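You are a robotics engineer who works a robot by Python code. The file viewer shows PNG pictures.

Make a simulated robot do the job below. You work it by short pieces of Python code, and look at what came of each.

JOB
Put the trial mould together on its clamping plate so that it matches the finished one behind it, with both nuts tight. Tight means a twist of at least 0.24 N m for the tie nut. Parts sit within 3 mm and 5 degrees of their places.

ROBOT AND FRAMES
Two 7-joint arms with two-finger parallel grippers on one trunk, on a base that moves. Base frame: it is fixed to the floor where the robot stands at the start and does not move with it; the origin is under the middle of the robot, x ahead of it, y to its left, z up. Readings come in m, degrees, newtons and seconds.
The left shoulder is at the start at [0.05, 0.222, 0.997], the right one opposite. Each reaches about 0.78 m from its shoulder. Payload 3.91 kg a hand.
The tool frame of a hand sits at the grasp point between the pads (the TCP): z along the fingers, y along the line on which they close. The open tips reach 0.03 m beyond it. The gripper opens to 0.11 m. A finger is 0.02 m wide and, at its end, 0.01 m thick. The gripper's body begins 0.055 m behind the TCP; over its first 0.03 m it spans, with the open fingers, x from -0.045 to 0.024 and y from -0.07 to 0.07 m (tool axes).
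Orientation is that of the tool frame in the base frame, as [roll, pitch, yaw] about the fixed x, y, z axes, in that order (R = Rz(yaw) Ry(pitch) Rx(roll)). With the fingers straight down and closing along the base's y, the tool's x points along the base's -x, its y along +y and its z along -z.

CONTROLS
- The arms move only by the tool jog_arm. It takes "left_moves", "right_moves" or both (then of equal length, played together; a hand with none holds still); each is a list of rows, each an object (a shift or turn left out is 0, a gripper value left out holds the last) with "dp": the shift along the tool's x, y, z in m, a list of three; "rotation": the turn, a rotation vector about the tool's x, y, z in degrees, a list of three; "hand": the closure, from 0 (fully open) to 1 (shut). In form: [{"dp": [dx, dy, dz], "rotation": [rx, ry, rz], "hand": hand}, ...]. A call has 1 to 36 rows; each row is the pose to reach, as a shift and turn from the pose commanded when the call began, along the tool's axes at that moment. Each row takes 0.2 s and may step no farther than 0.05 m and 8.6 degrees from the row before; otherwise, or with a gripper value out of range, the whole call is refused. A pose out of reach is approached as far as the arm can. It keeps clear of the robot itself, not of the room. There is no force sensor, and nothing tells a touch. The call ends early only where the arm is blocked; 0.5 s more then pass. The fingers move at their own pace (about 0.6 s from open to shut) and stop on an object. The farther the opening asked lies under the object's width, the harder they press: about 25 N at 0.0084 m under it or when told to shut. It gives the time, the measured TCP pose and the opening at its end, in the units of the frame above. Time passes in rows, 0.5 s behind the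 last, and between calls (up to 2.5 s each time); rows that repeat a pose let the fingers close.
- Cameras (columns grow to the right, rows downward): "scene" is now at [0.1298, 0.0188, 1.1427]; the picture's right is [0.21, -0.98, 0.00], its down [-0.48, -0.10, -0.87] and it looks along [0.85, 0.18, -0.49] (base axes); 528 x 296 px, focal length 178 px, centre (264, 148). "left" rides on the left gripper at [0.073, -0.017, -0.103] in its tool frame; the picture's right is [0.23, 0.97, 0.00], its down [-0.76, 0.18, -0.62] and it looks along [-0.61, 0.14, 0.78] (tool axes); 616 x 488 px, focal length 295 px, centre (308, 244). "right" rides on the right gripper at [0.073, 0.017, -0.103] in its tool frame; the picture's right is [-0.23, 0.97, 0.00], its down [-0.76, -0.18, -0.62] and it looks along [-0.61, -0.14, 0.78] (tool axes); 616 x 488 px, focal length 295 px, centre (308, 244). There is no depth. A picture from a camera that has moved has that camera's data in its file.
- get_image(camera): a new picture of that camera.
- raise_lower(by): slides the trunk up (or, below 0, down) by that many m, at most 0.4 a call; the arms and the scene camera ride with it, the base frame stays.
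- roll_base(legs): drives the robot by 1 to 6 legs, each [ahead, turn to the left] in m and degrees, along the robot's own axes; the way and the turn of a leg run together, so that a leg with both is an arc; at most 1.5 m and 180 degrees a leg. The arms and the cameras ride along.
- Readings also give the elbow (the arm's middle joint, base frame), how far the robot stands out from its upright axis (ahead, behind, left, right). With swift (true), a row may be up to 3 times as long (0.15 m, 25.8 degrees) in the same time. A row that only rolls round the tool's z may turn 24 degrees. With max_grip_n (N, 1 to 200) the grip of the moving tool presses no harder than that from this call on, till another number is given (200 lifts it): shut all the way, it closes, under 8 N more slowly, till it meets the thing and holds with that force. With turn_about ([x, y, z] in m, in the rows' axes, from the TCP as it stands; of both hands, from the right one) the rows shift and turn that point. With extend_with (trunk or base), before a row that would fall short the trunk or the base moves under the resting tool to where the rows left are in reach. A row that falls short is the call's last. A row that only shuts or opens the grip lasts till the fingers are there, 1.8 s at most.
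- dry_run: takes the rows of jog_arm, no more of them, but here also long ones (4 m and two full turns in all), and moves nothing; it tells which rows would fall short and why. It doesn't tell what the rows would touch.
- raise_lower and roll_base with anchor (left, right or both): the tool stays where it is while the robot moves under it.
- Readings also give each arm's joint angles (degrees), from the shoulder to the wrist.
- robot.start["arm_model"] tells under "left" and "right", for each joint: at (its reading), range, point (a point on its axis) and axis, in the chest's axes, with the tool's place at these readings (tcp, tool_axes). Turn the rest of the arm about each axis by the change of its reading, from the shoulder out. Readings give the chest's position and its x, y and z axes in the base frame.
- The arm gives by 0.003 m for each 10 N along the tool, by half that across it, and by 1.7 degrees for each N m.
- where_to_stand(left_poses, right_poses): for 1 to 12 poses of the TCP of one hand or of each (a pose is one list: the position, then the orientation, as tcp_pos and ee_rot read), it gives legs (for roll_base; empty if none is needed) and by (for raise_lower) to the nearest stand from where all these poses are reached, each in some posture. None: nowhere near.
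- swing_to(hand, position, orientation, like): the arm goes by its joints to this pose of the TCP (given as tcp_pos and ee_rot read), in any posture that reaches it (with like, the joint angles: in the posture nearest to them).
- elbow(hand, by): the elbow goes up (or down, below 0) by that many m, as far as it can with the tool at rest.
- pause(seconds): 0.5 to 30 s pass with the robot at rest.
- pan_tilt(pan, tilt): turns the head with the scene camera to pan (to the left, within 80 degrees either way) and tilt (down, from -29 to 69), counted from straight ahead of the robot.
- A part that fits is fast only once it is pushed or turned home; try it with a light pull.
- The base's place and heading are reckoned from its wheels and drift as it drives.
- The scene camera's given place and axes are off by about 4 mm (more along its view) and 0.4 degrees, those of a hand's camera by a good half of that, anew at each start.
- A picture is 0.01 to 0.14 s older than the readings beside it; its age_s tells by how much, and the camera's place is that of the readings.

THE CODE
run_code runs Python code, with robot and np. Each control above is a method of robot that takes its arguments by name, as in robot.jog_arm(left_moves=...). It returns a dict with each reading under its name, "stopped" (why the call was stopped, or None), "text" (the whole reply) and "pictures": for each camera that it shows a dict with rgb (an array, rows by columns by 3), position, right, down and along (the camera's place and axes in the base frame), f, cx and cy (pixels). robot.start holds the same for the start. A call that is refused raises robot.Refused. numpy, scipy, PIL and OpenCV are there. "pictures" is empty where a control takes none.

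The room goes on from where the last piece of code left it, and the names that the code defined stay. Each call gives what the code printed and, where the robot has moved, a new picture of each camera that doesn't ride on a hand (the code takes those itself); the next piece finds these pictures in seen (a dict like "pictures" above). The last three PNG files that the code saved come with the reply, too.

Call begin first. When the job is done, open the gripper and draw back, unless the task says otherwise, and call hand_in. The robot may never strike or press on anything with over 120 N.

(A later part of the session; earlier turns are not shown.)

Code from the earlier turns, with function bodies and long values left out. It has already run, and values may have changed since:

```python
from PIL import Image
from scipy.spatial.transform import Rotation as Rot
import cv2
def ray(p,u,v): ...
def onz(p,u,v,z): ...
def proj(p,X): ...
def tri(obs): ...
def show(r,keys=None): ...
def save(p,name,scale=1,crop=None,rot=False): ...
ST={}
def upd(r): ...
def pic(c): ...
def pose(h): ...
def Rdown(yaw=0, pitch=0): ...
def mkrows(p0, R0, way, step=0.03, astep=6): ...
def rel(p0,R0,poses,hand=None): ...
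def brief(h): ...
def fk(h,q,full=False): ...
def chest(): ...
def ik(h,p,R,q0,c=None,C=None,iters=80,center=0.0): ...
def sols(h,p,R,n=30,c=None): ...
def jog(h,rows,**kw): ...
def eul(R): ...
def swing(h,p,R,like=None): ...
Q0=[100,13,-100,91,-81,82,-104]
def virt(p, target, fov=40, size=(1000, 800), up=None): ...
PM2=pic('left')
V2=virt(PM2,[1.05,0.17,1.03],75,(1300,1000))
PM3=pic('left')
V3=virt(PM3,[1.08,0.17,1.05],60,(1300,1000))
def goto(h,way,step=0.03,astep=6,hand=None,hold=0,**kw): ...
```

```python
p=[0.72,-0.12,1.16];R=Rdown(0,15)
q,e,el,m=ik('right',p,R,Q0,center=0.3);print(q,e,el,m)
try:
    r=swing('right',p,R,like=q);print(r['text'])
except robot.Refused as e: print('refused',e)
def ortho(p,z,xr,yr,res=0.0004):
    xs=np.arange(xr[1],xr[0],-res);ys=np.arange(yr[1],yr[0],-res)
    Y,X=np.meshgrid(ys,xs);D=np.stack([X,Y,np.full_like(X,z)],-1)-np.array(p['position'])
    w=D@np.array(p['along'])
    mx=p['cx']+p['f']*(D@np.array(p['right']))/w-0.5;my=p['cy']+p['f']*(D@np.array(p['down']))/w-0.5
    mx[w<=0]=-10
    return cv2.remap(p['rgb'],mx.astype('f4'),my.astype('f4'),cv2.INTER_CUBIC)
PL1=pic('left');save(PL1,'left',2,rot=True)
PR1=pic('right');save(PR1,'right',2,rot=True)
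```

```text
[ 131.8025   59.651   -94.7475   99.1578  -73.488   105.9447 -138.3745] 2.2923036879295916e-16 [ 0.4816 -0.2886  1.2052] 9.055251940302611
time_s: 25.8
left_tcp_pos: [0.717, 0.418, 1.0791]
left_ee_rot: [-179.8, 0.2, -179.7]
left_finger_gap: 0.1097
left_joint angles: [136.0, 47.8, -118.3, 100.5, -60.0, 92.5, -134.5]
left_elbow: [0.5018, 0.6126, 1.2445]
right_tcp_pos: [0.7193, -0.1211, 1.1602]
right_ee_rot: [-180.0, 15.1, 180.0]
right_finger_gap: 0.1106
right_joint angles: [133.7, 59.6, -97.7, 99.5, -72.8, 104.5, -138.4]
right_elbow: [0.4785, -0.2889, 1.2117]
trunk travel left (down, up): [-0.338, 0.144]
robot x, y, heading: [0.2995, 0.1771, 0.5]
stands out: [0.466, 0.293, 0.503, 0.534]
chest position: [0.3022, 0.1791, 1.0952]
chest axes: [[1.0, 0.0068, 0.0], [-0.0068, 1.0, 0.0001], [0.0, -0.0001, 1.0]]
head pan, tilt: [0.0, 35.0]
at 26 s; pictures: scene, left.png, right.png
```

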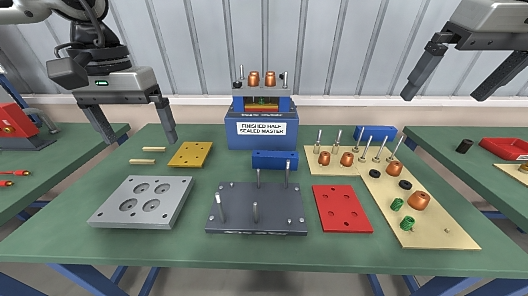

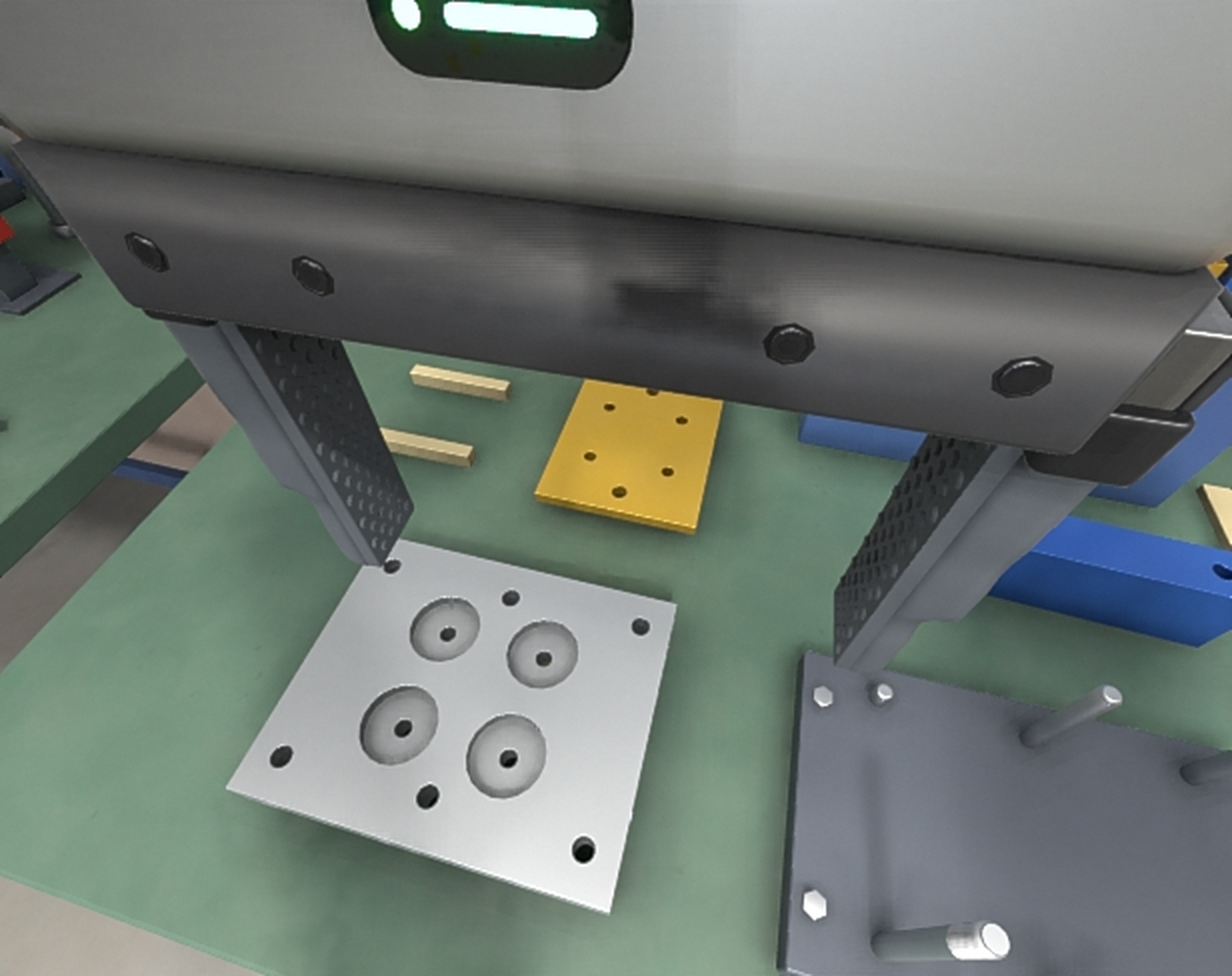

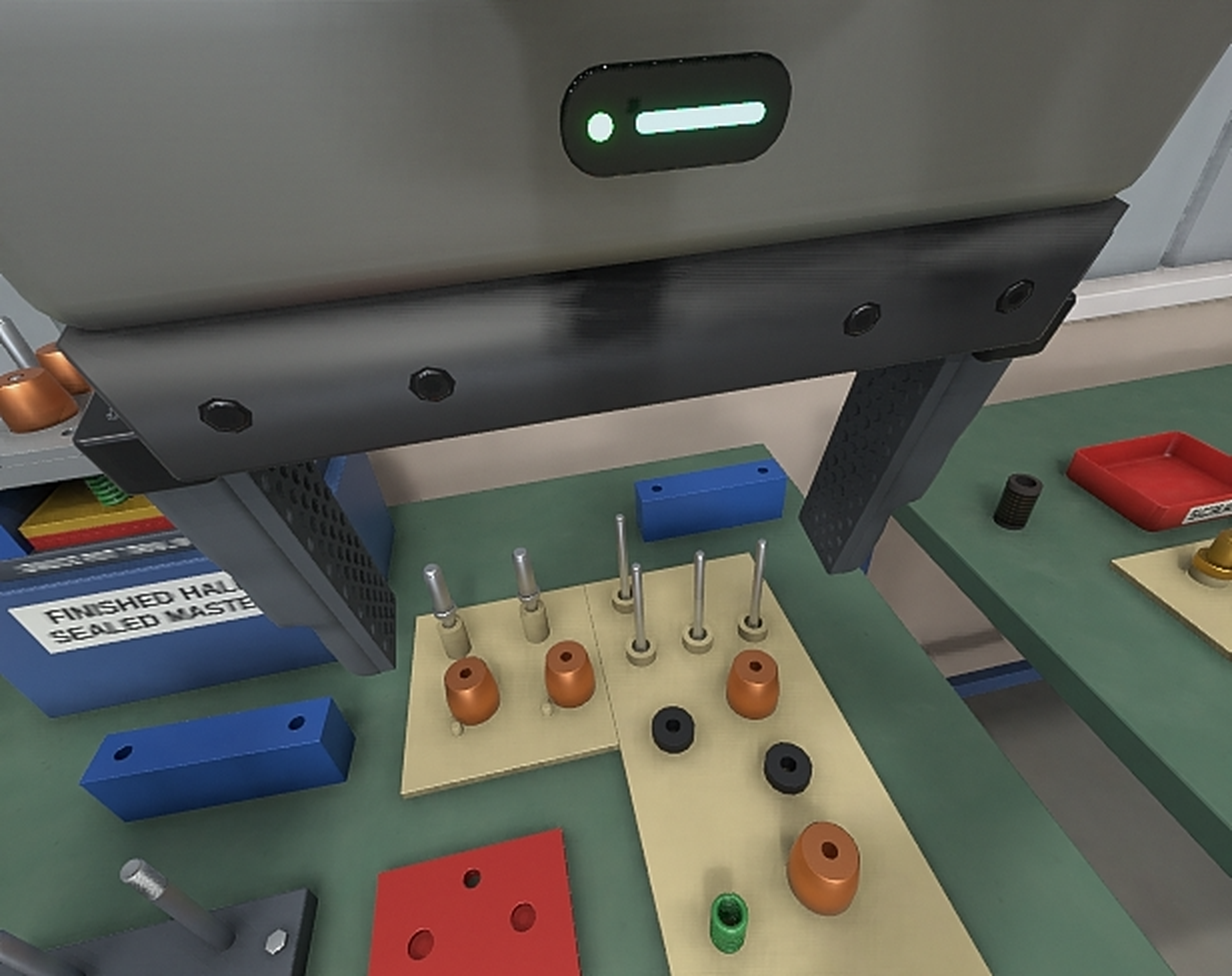

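```python
CAMOFF={'left':np.array([0.073,-0.017,-0.103]),'right':np.array([0.073,0.017,-0.103])}
VIEWS=[]
def snap(h,tag=''):
    r=robot.get_image(camera=h);upd(r);p=dict(r['pictures'][h]);p['hand']=h;p['tag']=tag
    if h!='scene': p['tcp'],p['R']=pose(h)
    VIEWS.append(p);p['id']=len(VIEWS)-1
    return p
def viewpose(h,T,R,d,ang=20):
    s=1 if h=='left' else -1
    dr=np.array([-np.sin(np.radians(ang)),0.1*s,np.cos(np.radians(ang))]);dr/=np.linalg.norm(dr)
    return np.array(T)-R.apply(d*dr+CAMOFF[h])
r=robot.get_image(camera='left');print(r.keys())
plan=[]
for T,yaw,pit,d in [([0.72,0.44,0.84],0,0,0.30),([0.72,0.44,0.84],-45,0,0.27),([0.72,0.44,0.84],-90,15,0.27),([0.73,0.42,0.84],40,-10,0.27),([0.93,0.42,0.84],0,10,0.27),([0.93,0.42,0.84],-50,25,0.27),([0.73,0.2,0.84],-60,10,0.32),([0.73,0.2,0.84],0,0,0.32),([0.73,0.2,0.84],-20,-15,0.32)]:
    R=Rdown(yaw,pit);p=viewpose('left',T,R,d);q,e,el,m=ik('left',p,R,Q0,center=0.3)
    print(p,yaw,pit,np.round(q),round(e,4),el,round(m));plan.append((p,R))
```

```text
dict_keys(['stopped', 'text', 'taken', 'pictures'])
[0.6909 0.4271 1.0175] 0 0 [ 114.   58.  -98.  112.  -73.   97. -126.] 0.0 [0.5074 0.6458 1.1644] 18
[0.6997 0.4464 0.9895] -45 0 [ 103.   61.  -89.  112.  -80.   99. -172.] 0.0112 [0.5051 0.6542 1.1316] 0
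[0.7101 0.4969 0.9795] -90 15 [  65.   67.  -45.  104.  -82.  104. -172.] 0.3233 [0.474  0.6698 1.0523] 0
[0.742  0.4172 0.9905] 40 -10 [ 108.   51. -100.   95.  -68.   95.  -96.] 0.0 [0.5441 0.6203 1.1562] 20
[0.8854 0.4101 0.9839] 0 10 [ 102.   34.  -96.   68.  -87.   86. -146.] 0.0 [0.6027 0.5528 1.1463] 26
[0.8708 0.4752 0.9675] -50 25 [  81.   51.  -67.   75.  -88.   82. -172.] 0.1872 [0.5513 0.6211 1.0723] 0
[0.6824 0.2527 1.027 ] -60 10 [ 106.   35.  -84.  113.  -76.   89. -161.] 0.0 [0.5953 0.557  1.1659] 11
[0.6941 0.1852 1.0362] 0 0 [ 117.   15.  -98.   95.  -64.   88. -103.] 0.0 [0.6114 0.4618 1.227 ] 27
[0.7401 0.1805 1.0388] -20 -15 [ 113.    4. -100.   66.  -56.  103. -138.] 0.0 [0.6276 0.4044 1.2061] 12
at 26 s; pictures: none, as the robot has not moved
```

```python
def tour(h,lst):
    ids=[]
    for T,yaw,pit,d in lst:
        R=Rdown(yaw,pit);p=viewpose(h,T,R,d)
        goto(h,[(p,R)],hold=2);s=snap(h);ids.append(s['id'])
        print(s['id'],p,s['tcp']-p,(s['R']*R.inv()).as_rotvec(degrees=True),ST[h+'_joint angles'])
    return ids
def sheet(ids,name,cols=3,scale=1):
    ims=[cv2.resize(VIEWS[i]['rgb'][:330][::-1,::-1],None,fx=scale,fy=scale,interpolation=cv2.INTER_CUBIC) for i in ids]
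    while len(ims)%cols: ims.append(np.zeros_like(ims[0]))
    Image.fromarray(np.vstack([np.hstack(ims[i:i+cols]) for i in range(0,len(ims),cols)])).save(name+'.png')
ids=tour('left',[([0.72,0.44,0.84],0,0,0.30),([0.72,0.44,0.84],-30,0,0.27),([0.73,0.44,0.84],50,0,0.27),([0.93,0.42,0.84],30,10,0.27),([0.93,0.42,0.84],0,10,0.27),([0.85,0.2,0.84],-20,10,0.32),([0.73,0.2,0.84],-60,10,0.32),([0.73,0.2,0.84],0,0,0.32),([0.73,0.2,0.84],30,-10,0.32)])
sheet(ids,'left')
```

```text
0 [0.6909 0.4271 1.0175] [ 0.0033 -0.0005  0.0003] [-0.2002  0.0997  0.2002] [132.4, 54.7, -120.7, 111.6, -66.3, 86.9, -130.5]
1 [0.6987 0.4409 0.9895] [-0.0028  0.0009 -0.0007] [ 0.1366  0.0366 -0.0001] [128.2, 57.8, -120.3, 112.3, -70.9, 86.0, -161.8]
2 [0.7254 0.4192 0.9895] [ 0.0013  0.0005 -0.0001] [ 0.5236 -0.3095 -0.0995] [128.3, 49.2, -123.4, 105.8, -67.9, 81.6, -82.7]
3 [0.8963 0.3892 0.9839] [0.0004 0.003  0.001 ] [-0.356   0.0248  0.1484] [111.9, 23.9, -117.8, 61.4, -72.2, 79.4, -117.8]
4 [0.8854 0.4101 0.9839] [ 0.0001 -0.0023 -0.0022] [-0.1969  0.1002 -0.1346] [112.4, 31.2, -115.9, 68.0, -72.2, 76.4, -148.2]
5 [0.7797 0.2098 1.027 ] [-0.0003 -0.0005  0.0013] [ 0.4151  0.274  -0.1489] [119.8, 16.4, -108.0, 86.5, -67.9, 77.2, -135.3]
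6 [0.6824 0.2527 1.027 ] [-0.0009 -0.0002 -0.0022] [-0.3829 -0.3362  0.3178] [120.3, 34.5, -101.4, 113.4, -67.8, 76.2, -164.1]
7 [0.6941 0.1852 1.0362] [ 0.0003  0.0008 -0.    ] [ 0.4002  0.1997 -0.1007] [125.5, 13.0, -107.9, 94.3, -55.5, 80.7, -107.8]
8 [0.7363 0.1865 1.0395] [ 0.0007 -0.0015  0.0005] [-0.2557 -0.1479  0.1521] [122.3, 11.1, -111.6, 78.9, -45.8, 83.6, -91.6]
at 44 s; pictures: scene, left.png
```

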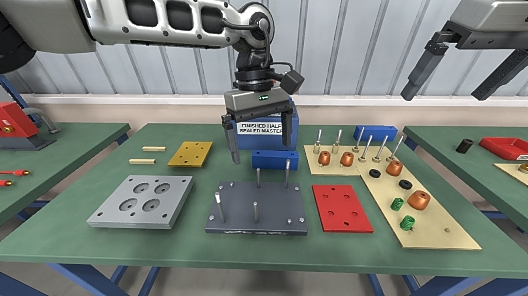

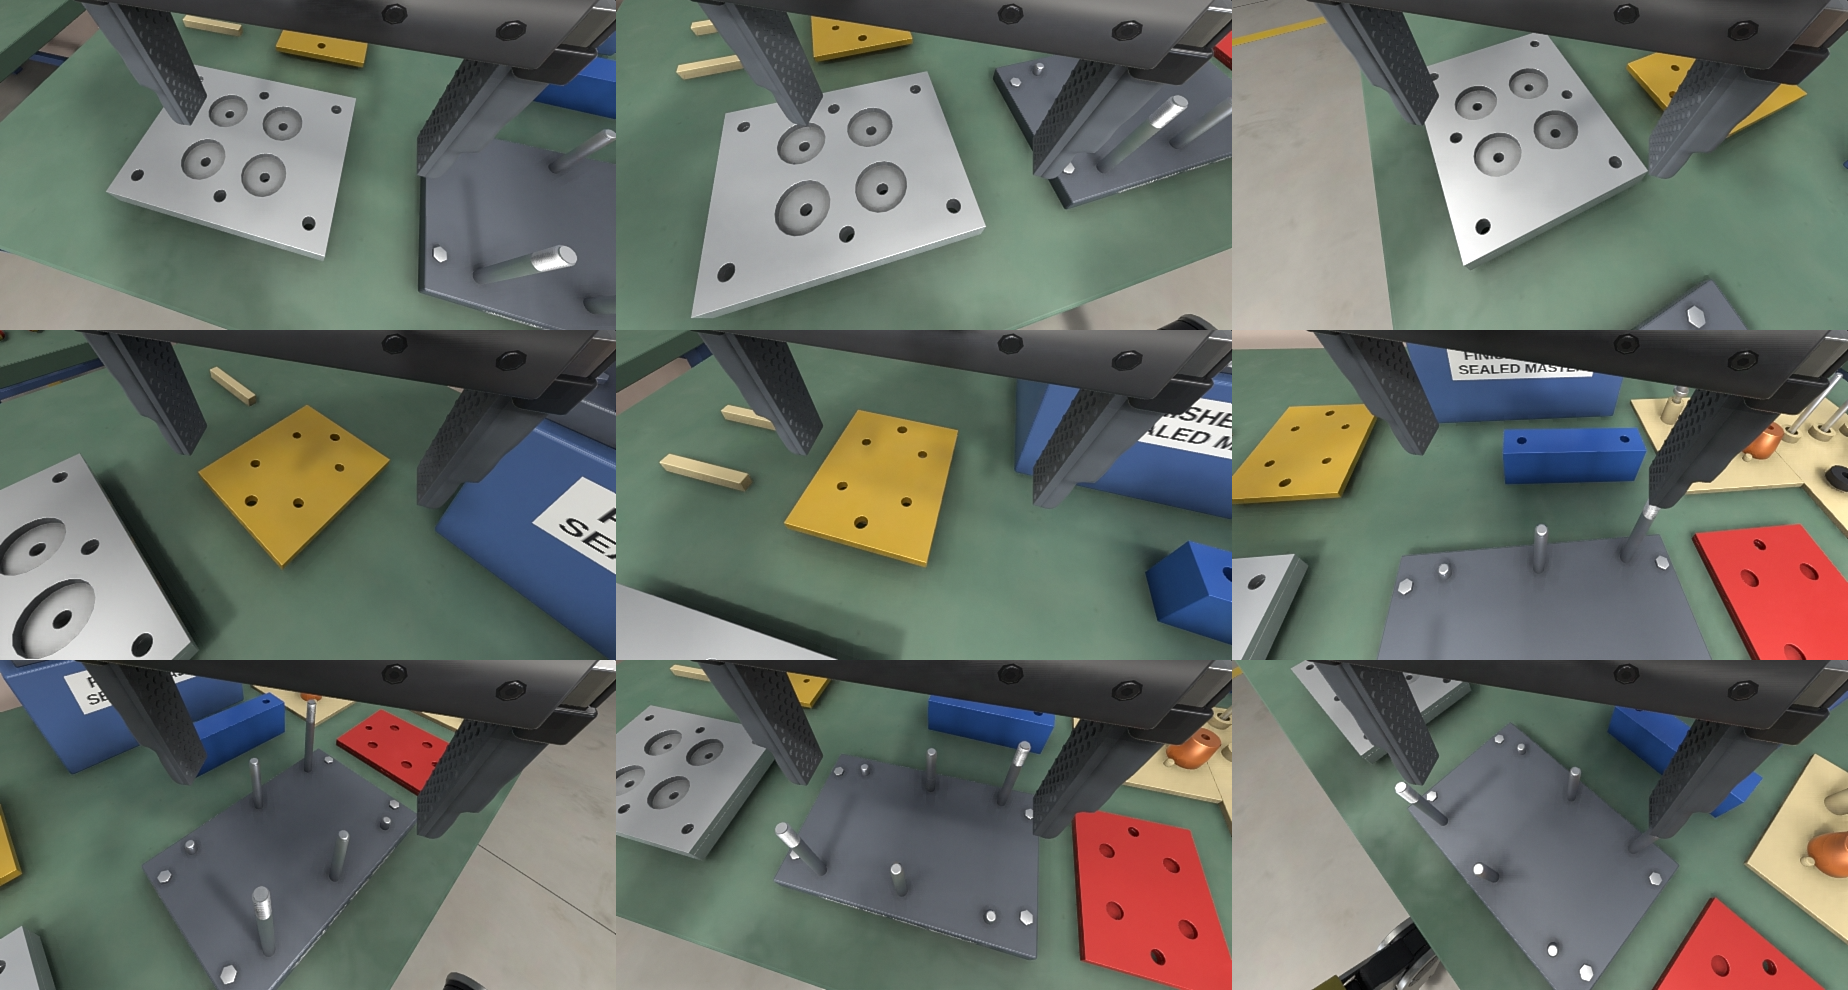

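```python
goto('left',[([0.70,0.45,1.08],Rdown(0,0))])
lst=[([0.72,-0.02,0.83],0,0,0.32),([0.73,0.18,0.84],0,0,0.32),([0.73,0.18,0.84],60,10,0.32),([0.73,0.14,0.84],-30,-10,0.32),([0.9,0.14,0.84],10,10,0.32),([0.92,-0.05,0.84],0,10,0.32),([0.92,-0.15,0.84],-30,15,0.32),([0.76,-0.2,0.84],-50,0,0.32),([0.74,-0.15,0.84],0,0,0.32)]
for T,yaw,pit,d in lst:
    R=Rdown(yaw,pit);p=viewpose('right',T,R,d);q,e,el,m=ik('right',p,R,Q0,center=0.3)
    print(p,yaw,pit,np.round(q),round(e,4),el,round(m))
ids=tour('right',lst)
sheet(ids,'right')
```

```text
[ 0.6841 -0.0052  1.0262] 0 0 [ 116.   49.  -98.  113.  -70.   94. -116.] 0.0 [ 0.5419 -0.2549  1.1873] 21
[0.6941 0.1948 1.0362] 0 0 [ 117.   12.  -98.   92.  -64.   88. -102.] 0.0 [ 0.6168 -0.0834  1.2282] 27
[0.6824 0.1273 1.027 ] 60 10 [ 106.   32.  -85.  111.  -76.   88. -158.] 0.0 [ 0.6061 -0.1806  1.1718] 14
[0.7363 0.1535 1.0395] -30 -10 [114.  17. -99.  82. -57.  91. -86.] 0.0 [ 0.619  -0.1117  1.211 ] 24
[0.829  0.1426 1.027 ] 10 10 [ 109.   15.  -97.   73.  -79.   87. -132.] 0.0 [ 0.6301 -0.0979  1.19  ] 28
[ 0.8506 -0.0352  1.027 ] 0 10 [ 109.   37.  -97.   78.  -83.   90. -139.] 0.0 [ 0.5892 -0.2071  1.1738] 25
[ 0.8534 -0.0944  1.0202] -30 15 [ 110.   43. -101.   81.  -90.   90. -113.] 0.0 [ 0.5725 -0.2297  1.172 ] 25
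[ 0.7483 -0.163   1.0362] -50 0 [ 117.   61. -102.   93.  -77.  101.  -98.] 0.0 [ 0.4984 -0.2942  1.1651] 14
[ 0.7041 -0.1352  1.0362] 0 0 [ 116.   66.  -97.  106.  -75.  103. -139.] 0.0 [ 0.4815 -0.3054  1.1566] 12
9 [ 0.6841 -0.0052  1.0262] [-0.0003  0.0007 -0.0007] [-0.2003  0.2998  0.1005] [121.2, 48.4, -104.0, 113.5, -67.3, 91.2, -117.0]
10 [0.6941 0.1948 1.0362] [-0.001   0.0017  0.0003] [ 0.3003 -0.1995  0.2005] [118.4, 11.6, -98.8, 92.0, -62.3, 86.5, -102.3]
11 [0.6824 0.1273 1.027 ] [0.0013 0.0003 0.0017] [ 0.3457 -0.2012 -0.4   ] [112.2, 31.8, -91.8, 111.4, -72.5, 82.7, -159.4]
12 [0.7363 0.1535 1.0395] [-0.     -0.0013 -0.0009] [-0.3263  0.4193  0.0877] [116.4, 16.8, -103.1, 81.8, -54.2, 89.1, -88.0]
13 [0.829  0.1426 1.027 ] [0.0007 0.0018 0.0019] [-0.2908 -0.0521  0.2479] [113.8, 13.7, -104.0, 73.3, -73.3, 82.8, -132.6]
14 [ 0.8506 -0.0352  1.027 ] [-0.0021 -0.0012 -0.0016] [0.4923 0.1009 0.2864] [115.0, 37.1, -107.7, 78.8, -76.2, 83.9, -140.5]
15 [ 0.8534 -0.0944  1.0202] [-0.0014 -0.0003 -0.0006] [-0.068  -0.3077 -0.5739] [117.3, 41.4, -112.2, 81.4, -83.8, 83.8, -112.2]
16 [ 0.7483 -0.163   1.0362] [0.002  0.0017 0.0019] [-0.0527  0.2173  0.4002] [124.8, 60.0, -112.5, 92.4, -72.8, 97.7, -99.8]
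17 [ 0.7041 -0.1352  1.0362] [-0.0002 -0.0003 -0.0015] [-0.3008 -0.2992 -0.3008] [125.9, 65.2, -109.7, 106.4, -72.7, 98.5, -139.6]
at 66 s; pictures: scene, right.png
```

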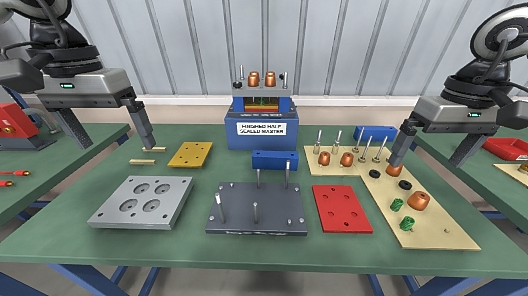

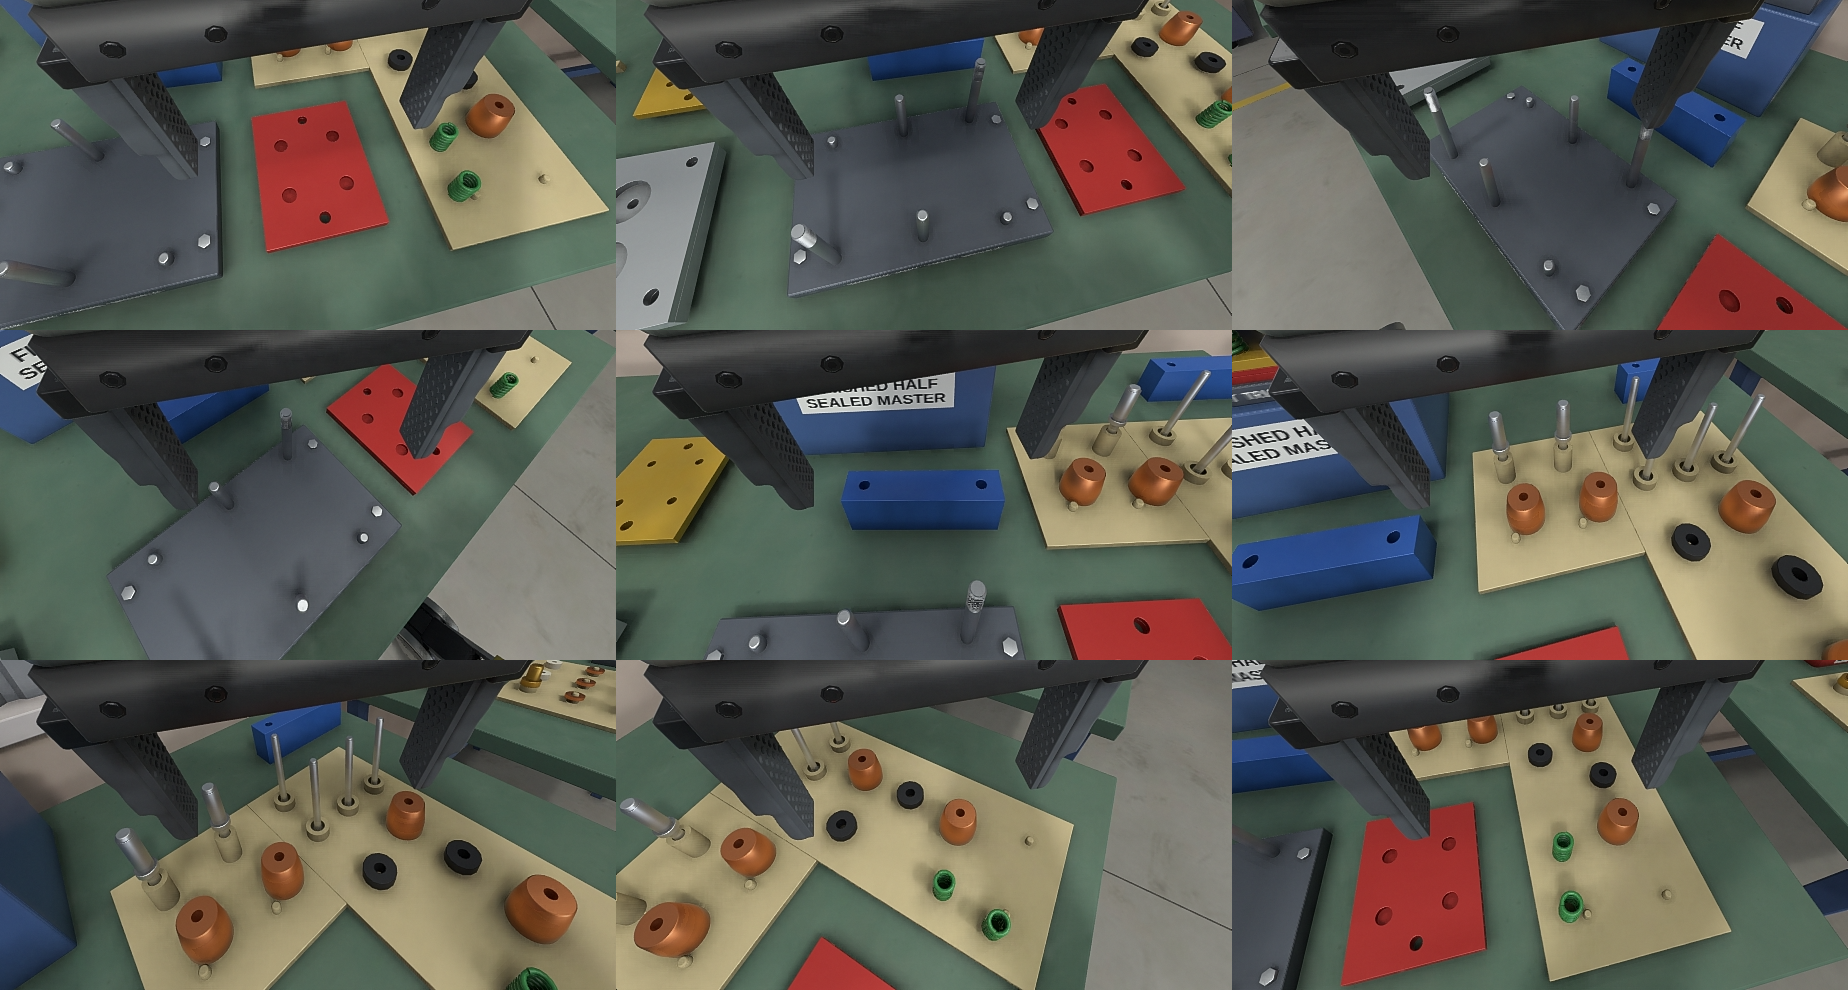

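```python
def sh(base,X,Y):
    c,r=int(X//616),int(Y//330); return (VIEWS[base+r*3+c],616-(X-c*616),330-(Y-r*330))
L=lambda *a:[sh(0,*x) for x in a]; Rr=lambda *a:[sh(9,*x) for x in a]
F={}
F['gFL']=L((137,175),(726,272),(1434,77))
F['gFR']=L((308,223),(953,206),(1483,226),(687,829))
F['gBR']=L((336,110),(915,89),(1615,162),(142,645),(641,581))+Rr((691,162))
F['gBL']=L((743,126),(1534,44),(60,477))
F['gFM']=L((220,196),(847,234),(1456,138))
F['gBM']=L((264,96),(833,109),(1566,94),(90,546))
F['yF']=L((251,501),(861,522),(1285,483),(321,46))
F['yB']=L((334,437),(902,429),(1330,413))
F['yFR']=L((298,503),(906,502),(1326,460))
F['yFL']=L((255,463),(842,485),(1269,463))
F['yBR']=L((339,467),(922,454),(1345,426))
F['yBL']=L((296,435),(866,442),(1295,429))
F['hFL']=L((440,255),(1069,168),(228,974),(1432,796))+Rr((799,257))
F['hBL']=L((1015,82),(1406,586),(164,877),(838,771),(1499,739))+Rr((1510,95),(128,593))
F['hBR']=L((1662,562),(329,760),(1655,879))+Rr((205,142),(995,119),(1653,209),(312,444),(1010,646))
F['hFR']=L((394,804),(1026,917),(1586,972))+Rr((204,241),(1032,204),(1583,293),(376,511))
F['dBL']=L((1039,67),(1443,568),(190,844),(864,768),(1521,746))+Rr((831,140),(1529,100),(152,558))
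F['dFR']=L((387,820),(991,915),(1552,950))+Rr((163,257),(1007,216),(1548,265),(364,537))
F['pF']=L((343,834),(896,868),(1478,869))+Rr((922,215),(1483,162),(302,606))
F['pB']=L((1541,529),(254,761),(931,751),(1575,771))+Rr((56,123),(899,98),(1574,98),(214,486),(844,617))
F['sFL']=L((567,255),(1179,101),(261,893),(781,828),(1401,788))+Rr((798,231),(1429,91))
F['sBR']=L((311,703),(1025,745))+Rr((981,61),(286,412),(978,587))
F['rF']=L((1157,957),(1769,967))+Rr((325,217),(1126,185),(1416,943))
F['rB']=L((1133,831),(1759,544))+Rr((302,120),(1072,101),(367,391),(1142,625))
F['rFL']=L((1115,910),(1720,965))+Rr((289,195),(1086,166),(1384,915))
F['rFR']=L((1187,928))+Rr((346,183),(1134,155),(1450,900))
F['rBL']=L((1106,850),(1749,578))+Rr((280,145),(1061,124),(367,418),(1389,856))
F['rBR']=L((1171,865),(1809,571))+Rr((332,136),(1104,114),(397,393),(1448,843))
F['b1L']=L((1521,440))+Rr((864,485),(1631,68),(1250,561))
F['b1R']=L((1624,439),(1043,713),(266,702))+Rr((981,484),(1720,117),(1393,537))
F['c1']=Rr((1090,468),(1523,494),(197,915),(657,921))
F['c2']=Rr((1165,468),(1600,482),(279,856),(738,845))
F['c3']=Rr((1755,493),(407,801),(861,759),(1589,723))
F['c4']=Rr((498,104),(544,894),(960,809),(1621,809))
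F['n1']=Rr((1691,539),(379,868),(841,824),(1540,753))
F['n2']=Rr((1799,574),(462,854),(909,793),(1603,773))
F['s1']=Rr((447,131),(943,882),(1563,841))
F['s2']=Rr((467,180),(996,922),(1569,903))
F['l1']=Rr((1495,415),(123,834),(627,804))
F['l2']=Rr((1133,389),(1563,403),(208,786))
F['e1']=Rr((1206,372),(1635,378),(274,735))
F['e2']=Rr((1714,405),(313,760))
F['e3']=Rr((1761,396),(350,738))
X0={}
for k,o in F.items():
    X,res=tri(o);X0[k]=X;print(k,X,np.abs(res).max(1))
```

```text
gFL [0.687  0.5836 0.8589] [0.7 3.6 2.2]
gFR [0.6824 0.4224 0.8634] [1.3 3.1 4.7 0.9]
gBR [0.7879 0.4241 0.9036] [ 18.7  17.4  27.8  52.7 173.5  46.7]
gBL [0.8014 0.5785 0.8634] [2.2 3.  1. ]
gFM [0.6866 0.5022 0.8597] [0.5 3.3 2.5]
gBM [0.7974 0.4997 0.8624] [1.1 2.1 2.6 1.8]
yF [0.9041 0.4577 0.8466] [0.5 0.7 0.4 0.8]
yB [1.0165 0.4559 0.8465] [0.8 0.3 0.6]
yFR [0.9308 0.4271 0.8483] [0.3 0.6 0.6]
yFL [0.9328 0.487  0.8482] [0.4 0.2 0.6]
yBR [0.9873 0.4264 0.8475] [0.3 0.3 0.4]
yBL [0.989  0.4866 0.8463] [0.6 0.1 0.6]
hFL [0.6889 0.3125 0.8452] [3.  1.1 4.8 1.1 3.4]
hBL [0.7897 0.3116 0.8443] [1.8 1.4 2.7 2.2 1.  1.8 5.1]
hBR [0.7849 0.0883 0.8412] [0.2 2.  1.5 1.4 0.8 0.7 0.7 1.6]
hFR [0.6847 0.0908 0.8425] [1.9 0.9 2.3 1.8 0.8 1.1 1.2]
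dBL [0.7975 0.2802 0.8506] [1.5 2.8 2.2 2.3 1.3 2.7 1.9 3.4]
dFR [0.6774 0.1219 0.8514] [1.4 1.5 3.  2.4 0.1 0.7 0.7]
pF [0.6811 0.202  0.9111] [2.8 2.8 3.2 1.8 1.6 1.9]
pB [0.7941 0.1996 0.9076] [2.  3.2 2.9 2.2 3.3 2.2 0.3 2.5 2.1]
sFL [0.6809 0.2814 0.9427] [4.5 2.8 4.4 5.7 3.5 5.3 3.2]
sBR [0.794  0.1196 0.9414] [1.9 1.8 2.8 1.7 1.5]
rF [ 0.7012 -0.0162  0.8419] [ 30.1 105.6  22.6  20.8  25.4]
rB [ 0.7949 -0.0228  0.8293] [1.3 1.2 0.9 0.9 0.6 1. ]
rFL [0.7232 0.0077 0.8251] [13.  43.6 10.9  9.  13.3]
rFR [ 0.71   -0.0512  0.8292] [2.  0.7 1.1 0.2]
rBL [0.7668 0.0083 0.8293] [1.2 1.5 0.3 1.  0.6 0.6]
rBR [ 0.7658 -0.0516  0.8299] [2.  2.9 0.9 2.  1.  0.3]
b1L [0.9183 0.2062 0.8713] [1.7 1.6 0.9 1.6]
b1R [0.9086 0.0879 0.8749] [1.2 4.2 1.7 1.9 1.7 0.9]
c1 [ 0.9265 -0.0303  0.8642] [0.7 1.5 0.6 1.9]
c2 [ 0.9196 -0.1063  0.8651] [0.2 2.1 0.9 2.3]
c3 [ 0.8736 -0.2436  0.8617] [1.5 1.8 0.6 2.6]
c4 [ 0.7471 -0.2355  0.8598] [0.7 1.  1.8 1.9]
n1 [ 0.8573 -0.1744  0.8367] [1.2 1.4 0.6 1.4]
n2 [ 0.8089 -0.2414  0.8385] [1.9 1.1 1.  1.7]
s1 [ 0.7322 -0.1678  0.8516] [0.8 0.9 0.3]
s2 [ 0.6786 -0.1584  0.8529] [0.9 1.6 1.7]
l1 [ 0.9272 -0.042   0.9712] [32.4 40.7 90.6]
l2 [ 0.9878 -0.0881  0.9195] [1.4 0.6 1.2]
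e1 [ 0.9984 -0.1723  0.9275] [0.3 0.7 0.6]
e2 [ 0.7488 -0.005   1.131 ] [30.6 11. ]
e3 [0.7297 0.0272 1.1521] [14.   6.7]
at 66 s; pictures: none, as the robot has not moved
```

```python
from scipy.optimize import least_squares
F['gBR']=L((336,110),(915,89),(1615,162),(142,645),(1256,581))+Rr((691,162))
F['gBR']=L((336,110),(915,89),(1615,162),(142,645),(1256,581))+Rr((691,162))
F['rF']=L((1157,957))+Rr((325,217),(1126,185),(1416,943))
F['rFL']=L((1115,910))+Rr((289,195),(1086,166),(1384,915))
F['rB']+=L((1769,967))+Rr((1783,305));F['rBL']+=L((1720,965))
F['l1']=Rr((1495,415),(123,834),(627,804))
F.pop('e2');F.pop('e3')
F['l1']=Rr((1495,415),(123,834))
for k in ['gBR','rF','rFL','rB','rBL','l1']:
    X,res=tri(F[k]);X0[k]=X;print(k,X,np.abs(res).max(1))
```

```text
gBR [0.7982 0.4193 0.8603] [0.6 2.8 2.5 4.3 3.3 5.8]
rF [ 0.6822 -0.0209  0.8286] [1.4 0.4 1.  0.1]
rFL [0.7111 0.0085 0.8286] [1.3 0.4 0.6 0.2]
rB [ 0.7942 -0.0222  0.8305] [1.3 0.7 0.9 1.  0.6 1.6 2.7 1.8]
rBL [0.7666 0.0082 0.8296] [1.3 1.1 0.3 1.  0.9 0.5 2. ]
l1 [ 0.9757 -0.0171  0.9315] [0.2 0.2]
at 66 s; pictures: none, as the robot has not moved
```

```python
CAL={'left':np.zeros(7),'right':np.zeros(7),'scene':np.zeros(7)}
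def corr(p,c=None,dv=None):
    # apply correction in camera axes: 3 shift (mm), 3 rot (deg), focal scale (%)
    if c is None: c=CAL[p['hand']]
    M=np.array([p['right'],p['down'],p['along']]).T
    U,_,Vt=np.linalg.svd(M);M=U@Vt
    o=np.array(p['position'])+M@c[:3]/1000;M=M@Rot.from_rotvec(np.radians(c[3:6])).as_matrix()
    if dv is not None:
        o=o+dv[:3]/1000;M=Rot.from_rotvec(np.radians(dv[3:6])).as_matrix()@M
    q=dict(p);q.update(position=o,right=M[:,0],down=M[:,1],along=M[:,2],f=p['f']*(1+c[6]/100));return q
def ba(F,sp=0.5,sr=0.1,spx=0.5,sf=0.01,sc=(3,0.3)):
    keys=list(F);vid=sorted({o[0]['id'] for k in keys for o in F[k]})
    obs={v:[(i,o[1],o[2]) for i,k in enumerate(keys) for o in F[k] if o[0]['id']==v] for v in vid}
    obs={v:np.array(o) for v,o in obs.items()}
    x0=np.r_[np.zeros(14),np.zeros(6*len(vid)),np.concatenate([tri(F[k])[0]*1000 for k in keys])]
    def unp(x): return {'left':x[:7],'right':x[7:14]},x[14:14+6*len(vid)].reshape(-1,6),x[14+6*len(vid):].reshape(-1,3)/1000
    def res(x,raw=False):
        C,D,X=unp(x);out=[]
        for j,v in enumerate(vid):
            q=corr(VIEWS[v],C[VIEWS[v]['hand']],D[j]);o=obs[v];d=X[o[:,0].astype(int)]-q['position'];w=d@q['along']
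            out.append(np.c_[q['cx']+q['f']*(d@q['right'])/w-o[:,1],q['cy']+q['f']*(d@q['down'])/w-o[:,2]].ravel())
        out=np.concatenate(out)
        if raw: return out
        s=np.array([sc[0]]*3+[sc[1]]*3+[sf])
        return np.r_[out/spx,C['left']/s,C['right']/s,(D/np.array([sp]*3+[sr]*3)).ravel()]
    r=least_squares(res,x0,loss='soft_l1',f_scale=2,max_nfev=30)
    C,D,X=unp(r.x);print('rms px',np.sqrt(np.mean(res(r.x,True)**2)),'cost',r.cost)
    return C,dict(zip(vid,D)),dict(zip(keys,X)),r
for sp,sr in [(0.01,0.001),(0.5,0.1),(2,0.3)]:
    C,D,X,r=ba(F,sp,sr);print(C)
    if sp>0.1: print(np.round(np.array(list(D.values())),2))
```

```text
rms px 0.7498612942346542 cost 306.6795453594383
{'left': array([-4.065 , -3.192 ,  2.3706, -0.4503,  0.2344, -0.0493, -0.0002]), 'right': array([-1.3641,  0.9745, -4.0057, -0.3003,  0.2167,  0.1203,  0.0001])}
rms px 0.4913924451206552 cost 146.58997489943073
{'left': array([-3.5061, -1.4823,  2.1658, -0.1973,  0.1185, -0.1791,  0.0001]), 'right': array([-1.5515,  2.1264, -4.4744, -0.1696,  0.1634,  0.0597, -0.0004])}
[[ 0.43  0.32  0.38  0.03 -0.08  0.1 ]
 [-0.43 -0.08 -0.24 -0.    0.05 -0.04]
 [ 0.01  0.34  0.34  0.11 -0.02 -0.03]
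 [-0.41 -0.54 -0.2  -0.12  0.06  0.01]
 [-0.05  0.12  0.04  0.01  0.01  0.03]
 [ 0.17 -0.06  0.04  0.06 -0.06 -0.  ]
 [ 0.15 -0.09  0.05 -0.02 -0.04 -0.03]
 [ 0.05 -0.17 -1.32 -0.09 -0.01 -0.01]
 [ 0.04 -0.12  0.33 -0.04  0.05  0.02]
 [ 0.36 -0.01 -0.11  0.   -0.08  0.06]
 [ 0.22  0.25  0.33 -0.01 -0.08 -0.05]
 [-0.11  0.06 -0.48 -0.08  0.09 -0.01]
 [ 0.01  0.14  0.27 -0.01  0.06  0.07]
 [ 0.03  0.1  -0.06  0.08 -0.07 -0.02]
 [-0.26 -0.11 -0.59  0.11  0.06  0.  ]
 [ 0.06 -0.18 -0.09 -0.05  0.12  0.01]
 [-0.48  0.13  0.44  0.03  0.01 -0.07]
 [ 0.18 -0.12  0.35 -0.04 -0.12  0.04]]
rms px 0.45429472865346615 cost 118.06323166761939
{'left': array([-2.8456, -1.7938,  2.6903, -0.1127,  0.041 , -0.1611,  0.0001]), 'right': array([-0.7615,  1.4729, -3.5201, -0.039 ,  0.0834,  0.074 , -0.0004])}
[[ 0.69  0.66  0.44 -0.05 -0.08  0.11]
 [-0.61 -0.2  -0.56 -0.04 -0.01 -0.05]
 [-0.05  0.35  0.34  0.15 -0.07 -0.07]
 [-0.74 -0.79 -0.26 -0.12  0.    0.  ]
 [-0.15 -0.2   0.38 -0.05  0.04  0.12]
 [-0.18 -0.46 -0.21  0.11 -0.08  0.02]
 [-0.13  0.04 -0.27 -0.08 -0.04 -0.03]
 [-0.    0.17 -2.06 -0.11 -0.07 -0.02]
 [ 1.42  0.11  0.21  0.01  0.3   0.05]
 [ 0.17 -0.1  -0.08  0.07 -0.15  0.1 ]
 [ 0.11  0.31  0.61 -0.05 -0.15 -0.07]
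 [ 0.25  0.92 -0.32 -0.09  0.1  -0.05]
 [ 0.8   0.21  0.79 -0.11  0.24  0.11]
 [-0.89 -0.34 -0.15  0.16 -0.25 -0.09]
 [-0.53 -1.74 -1.18  0.39  0.04  0.17]
 [ 2.63 -0.19  0.07 -0.    0.73 -0.03]
 [-1.92  0.75  1.22  0.05 -0.07 -0.12]
 [-0.58  0.41  0.85 -0.02 -0.23  0.05]]
at 66 s; pictures: none, as the robot has not moved
```

```python
C,D,X,r=ba(F,0.5,0.1);CAL.update(C)
for k,v in X.items(): print(k,np.round(v*1000,1))
def toolcam(h,c=None):
    # camera in the tool frame
    ps=[corr(v,c) for v in VIEWS if v['hand']==h]
    o=np.mean([p['R'].inv().apply(p['position']-p['tcp']) for p in ps],0)
    ax={k:np.mean([p['R'].inv().apply(p[k]) for p in ps],0) for k in('right','down','along')}
    return dict(position=o,f=ps[0]['f'],cx=308,cy=244,**ax)
from PIL import ImageDraw
for h,i in(('left',4),('right',16)):
    tc=toolcam(h);t0=toolcam(h,np.zeros(7));print(h,tc,t0)
    S=3;im=Image.fromarray(VIEWS[i]['rgb'][:330]).resize((616*S,330*S),Image.BICUBIC);d=ImageDraw.Draw(im)
    for t,col in((tc,'red'),(t0,'yellow')):
      for sy in(-1,1):
        pts=[tuple(proj(t,[x,sy*0.055,z])*S) for x,z in[(0.01,-0.03),(0.01,0.03),(-0.01,0.03),(-0.01,-0.03)]]
        d.line(pts,fill=col)
    im.rotate(180).save(h+'.png')
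```

```text
rms px 0.4913924451206552 cost 146.58997489943073
gFL [688.1 580.7 858.1]
gFR [684.3 420.2 859.3]
gBR [799.7 417.5 860.1]
gBL [803.4 577.4 860.2]
gFM [687.9 499.6 859.1]
gBM [799.6 498.1 859.6]
yF [906.4 455.6 844.2]
yB [1018.3  453.6  844.8]
yFR [933.1 424.9 845.4]
yFL [934.9 485.  845.5]
yBR [989.4 424.2 845.4]
yBL [990.9 484.4 844.3]
hFL [689.4 310.8 845.4]
hBL [789.6 309.2 844.5]
hBR [785.1  87.3 844.5]
hFR [685.3  89.5 844.7]
dBL [797.6 278.1 851.6]
dFR [677.9 120.5 854. ]
pF [681.3 200.2 912.1]
pB [793.2 197.9 911.3]
sFL [681.4 279.7 942.4]
sBR [794.8 117.4 941.6]
rF [682.9 -21.2 832.4]
rB [794.9 -22.8 833.4]
rFL [711.7   8.2 833.1]
rFR [710.9 -51.5 832.6]
rBL [767.4   8.1 833.7]
rBR [766.6 -52.  833.6]
b1L [915.5 204.4 876.9]
b1R [907.4  87.8 877.1]
c1 [924.8 -30.4 869.1]
c2 [ 918.3 -106.5  869.5]
c3 [ 871.2 -242.2  869.3]
c4 [ 746.  -233.7  867.2]
n1 [ 855.  -173.5  844.4]
n2 [ 807.  -240.3  845.6]
s1 [ 731.6 -167.4  858.7]
s2 [ 678.4 -158.3  859.3]
l1 [958.6 -17.8 948.6]
l2 [985.9 -88.2 924.3]
e1 [ 997.  -172.7  931.6]
left {'position': array([ 0.0716, -0.0208, -0.1013]), 'f': np.float64(295.30036990847145), 'cx': 308, 'cy': 244, 'right': array([ 0.2309,  0.973 , -0.0001]), 'down': array([-0.7592,  0.1801, -0.6254]), 'along': array([-0.6085,  0.1445,  0.7803])} {'position': array([ 0.0726, -0.0175, -0.1039]), 'f': np.float64(295.3), 'cx': 308, 'cy': 244, 'right': array([ 0.2273,  0.9738, -0.0004]), 'down': array([-0.762 ,  0.1776, -0.6227]), 'along': array([-0.6063,  0.1418,  0.7825])}
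right {'position': array([ 0.0737,  0.0155, -0.1082]), 'f': np.float64(295.2989087042888), 'cx': 308, 'cy': 244, 'right': array([-0.2271,  0.9739, -0.0032]), 'down': array([-0.7596, -0.1792, -0.6252]), 'along': array([-0.6095, -0.1395,  0.7804])} {'position': array([ 0.0723,  0.0168, -0.1034]), 'f': np.float64(295.3), 'cx': 308, 'cy': 244, 'right': array([-0.2281,  0.9736, -0.0004]), 'down': array([-0.7616, -0.1786, -0.6229]), 'along': array([-0.6066, -0.1418,  0.7823])}
at 66 s; pictures: left.png, right.png
```

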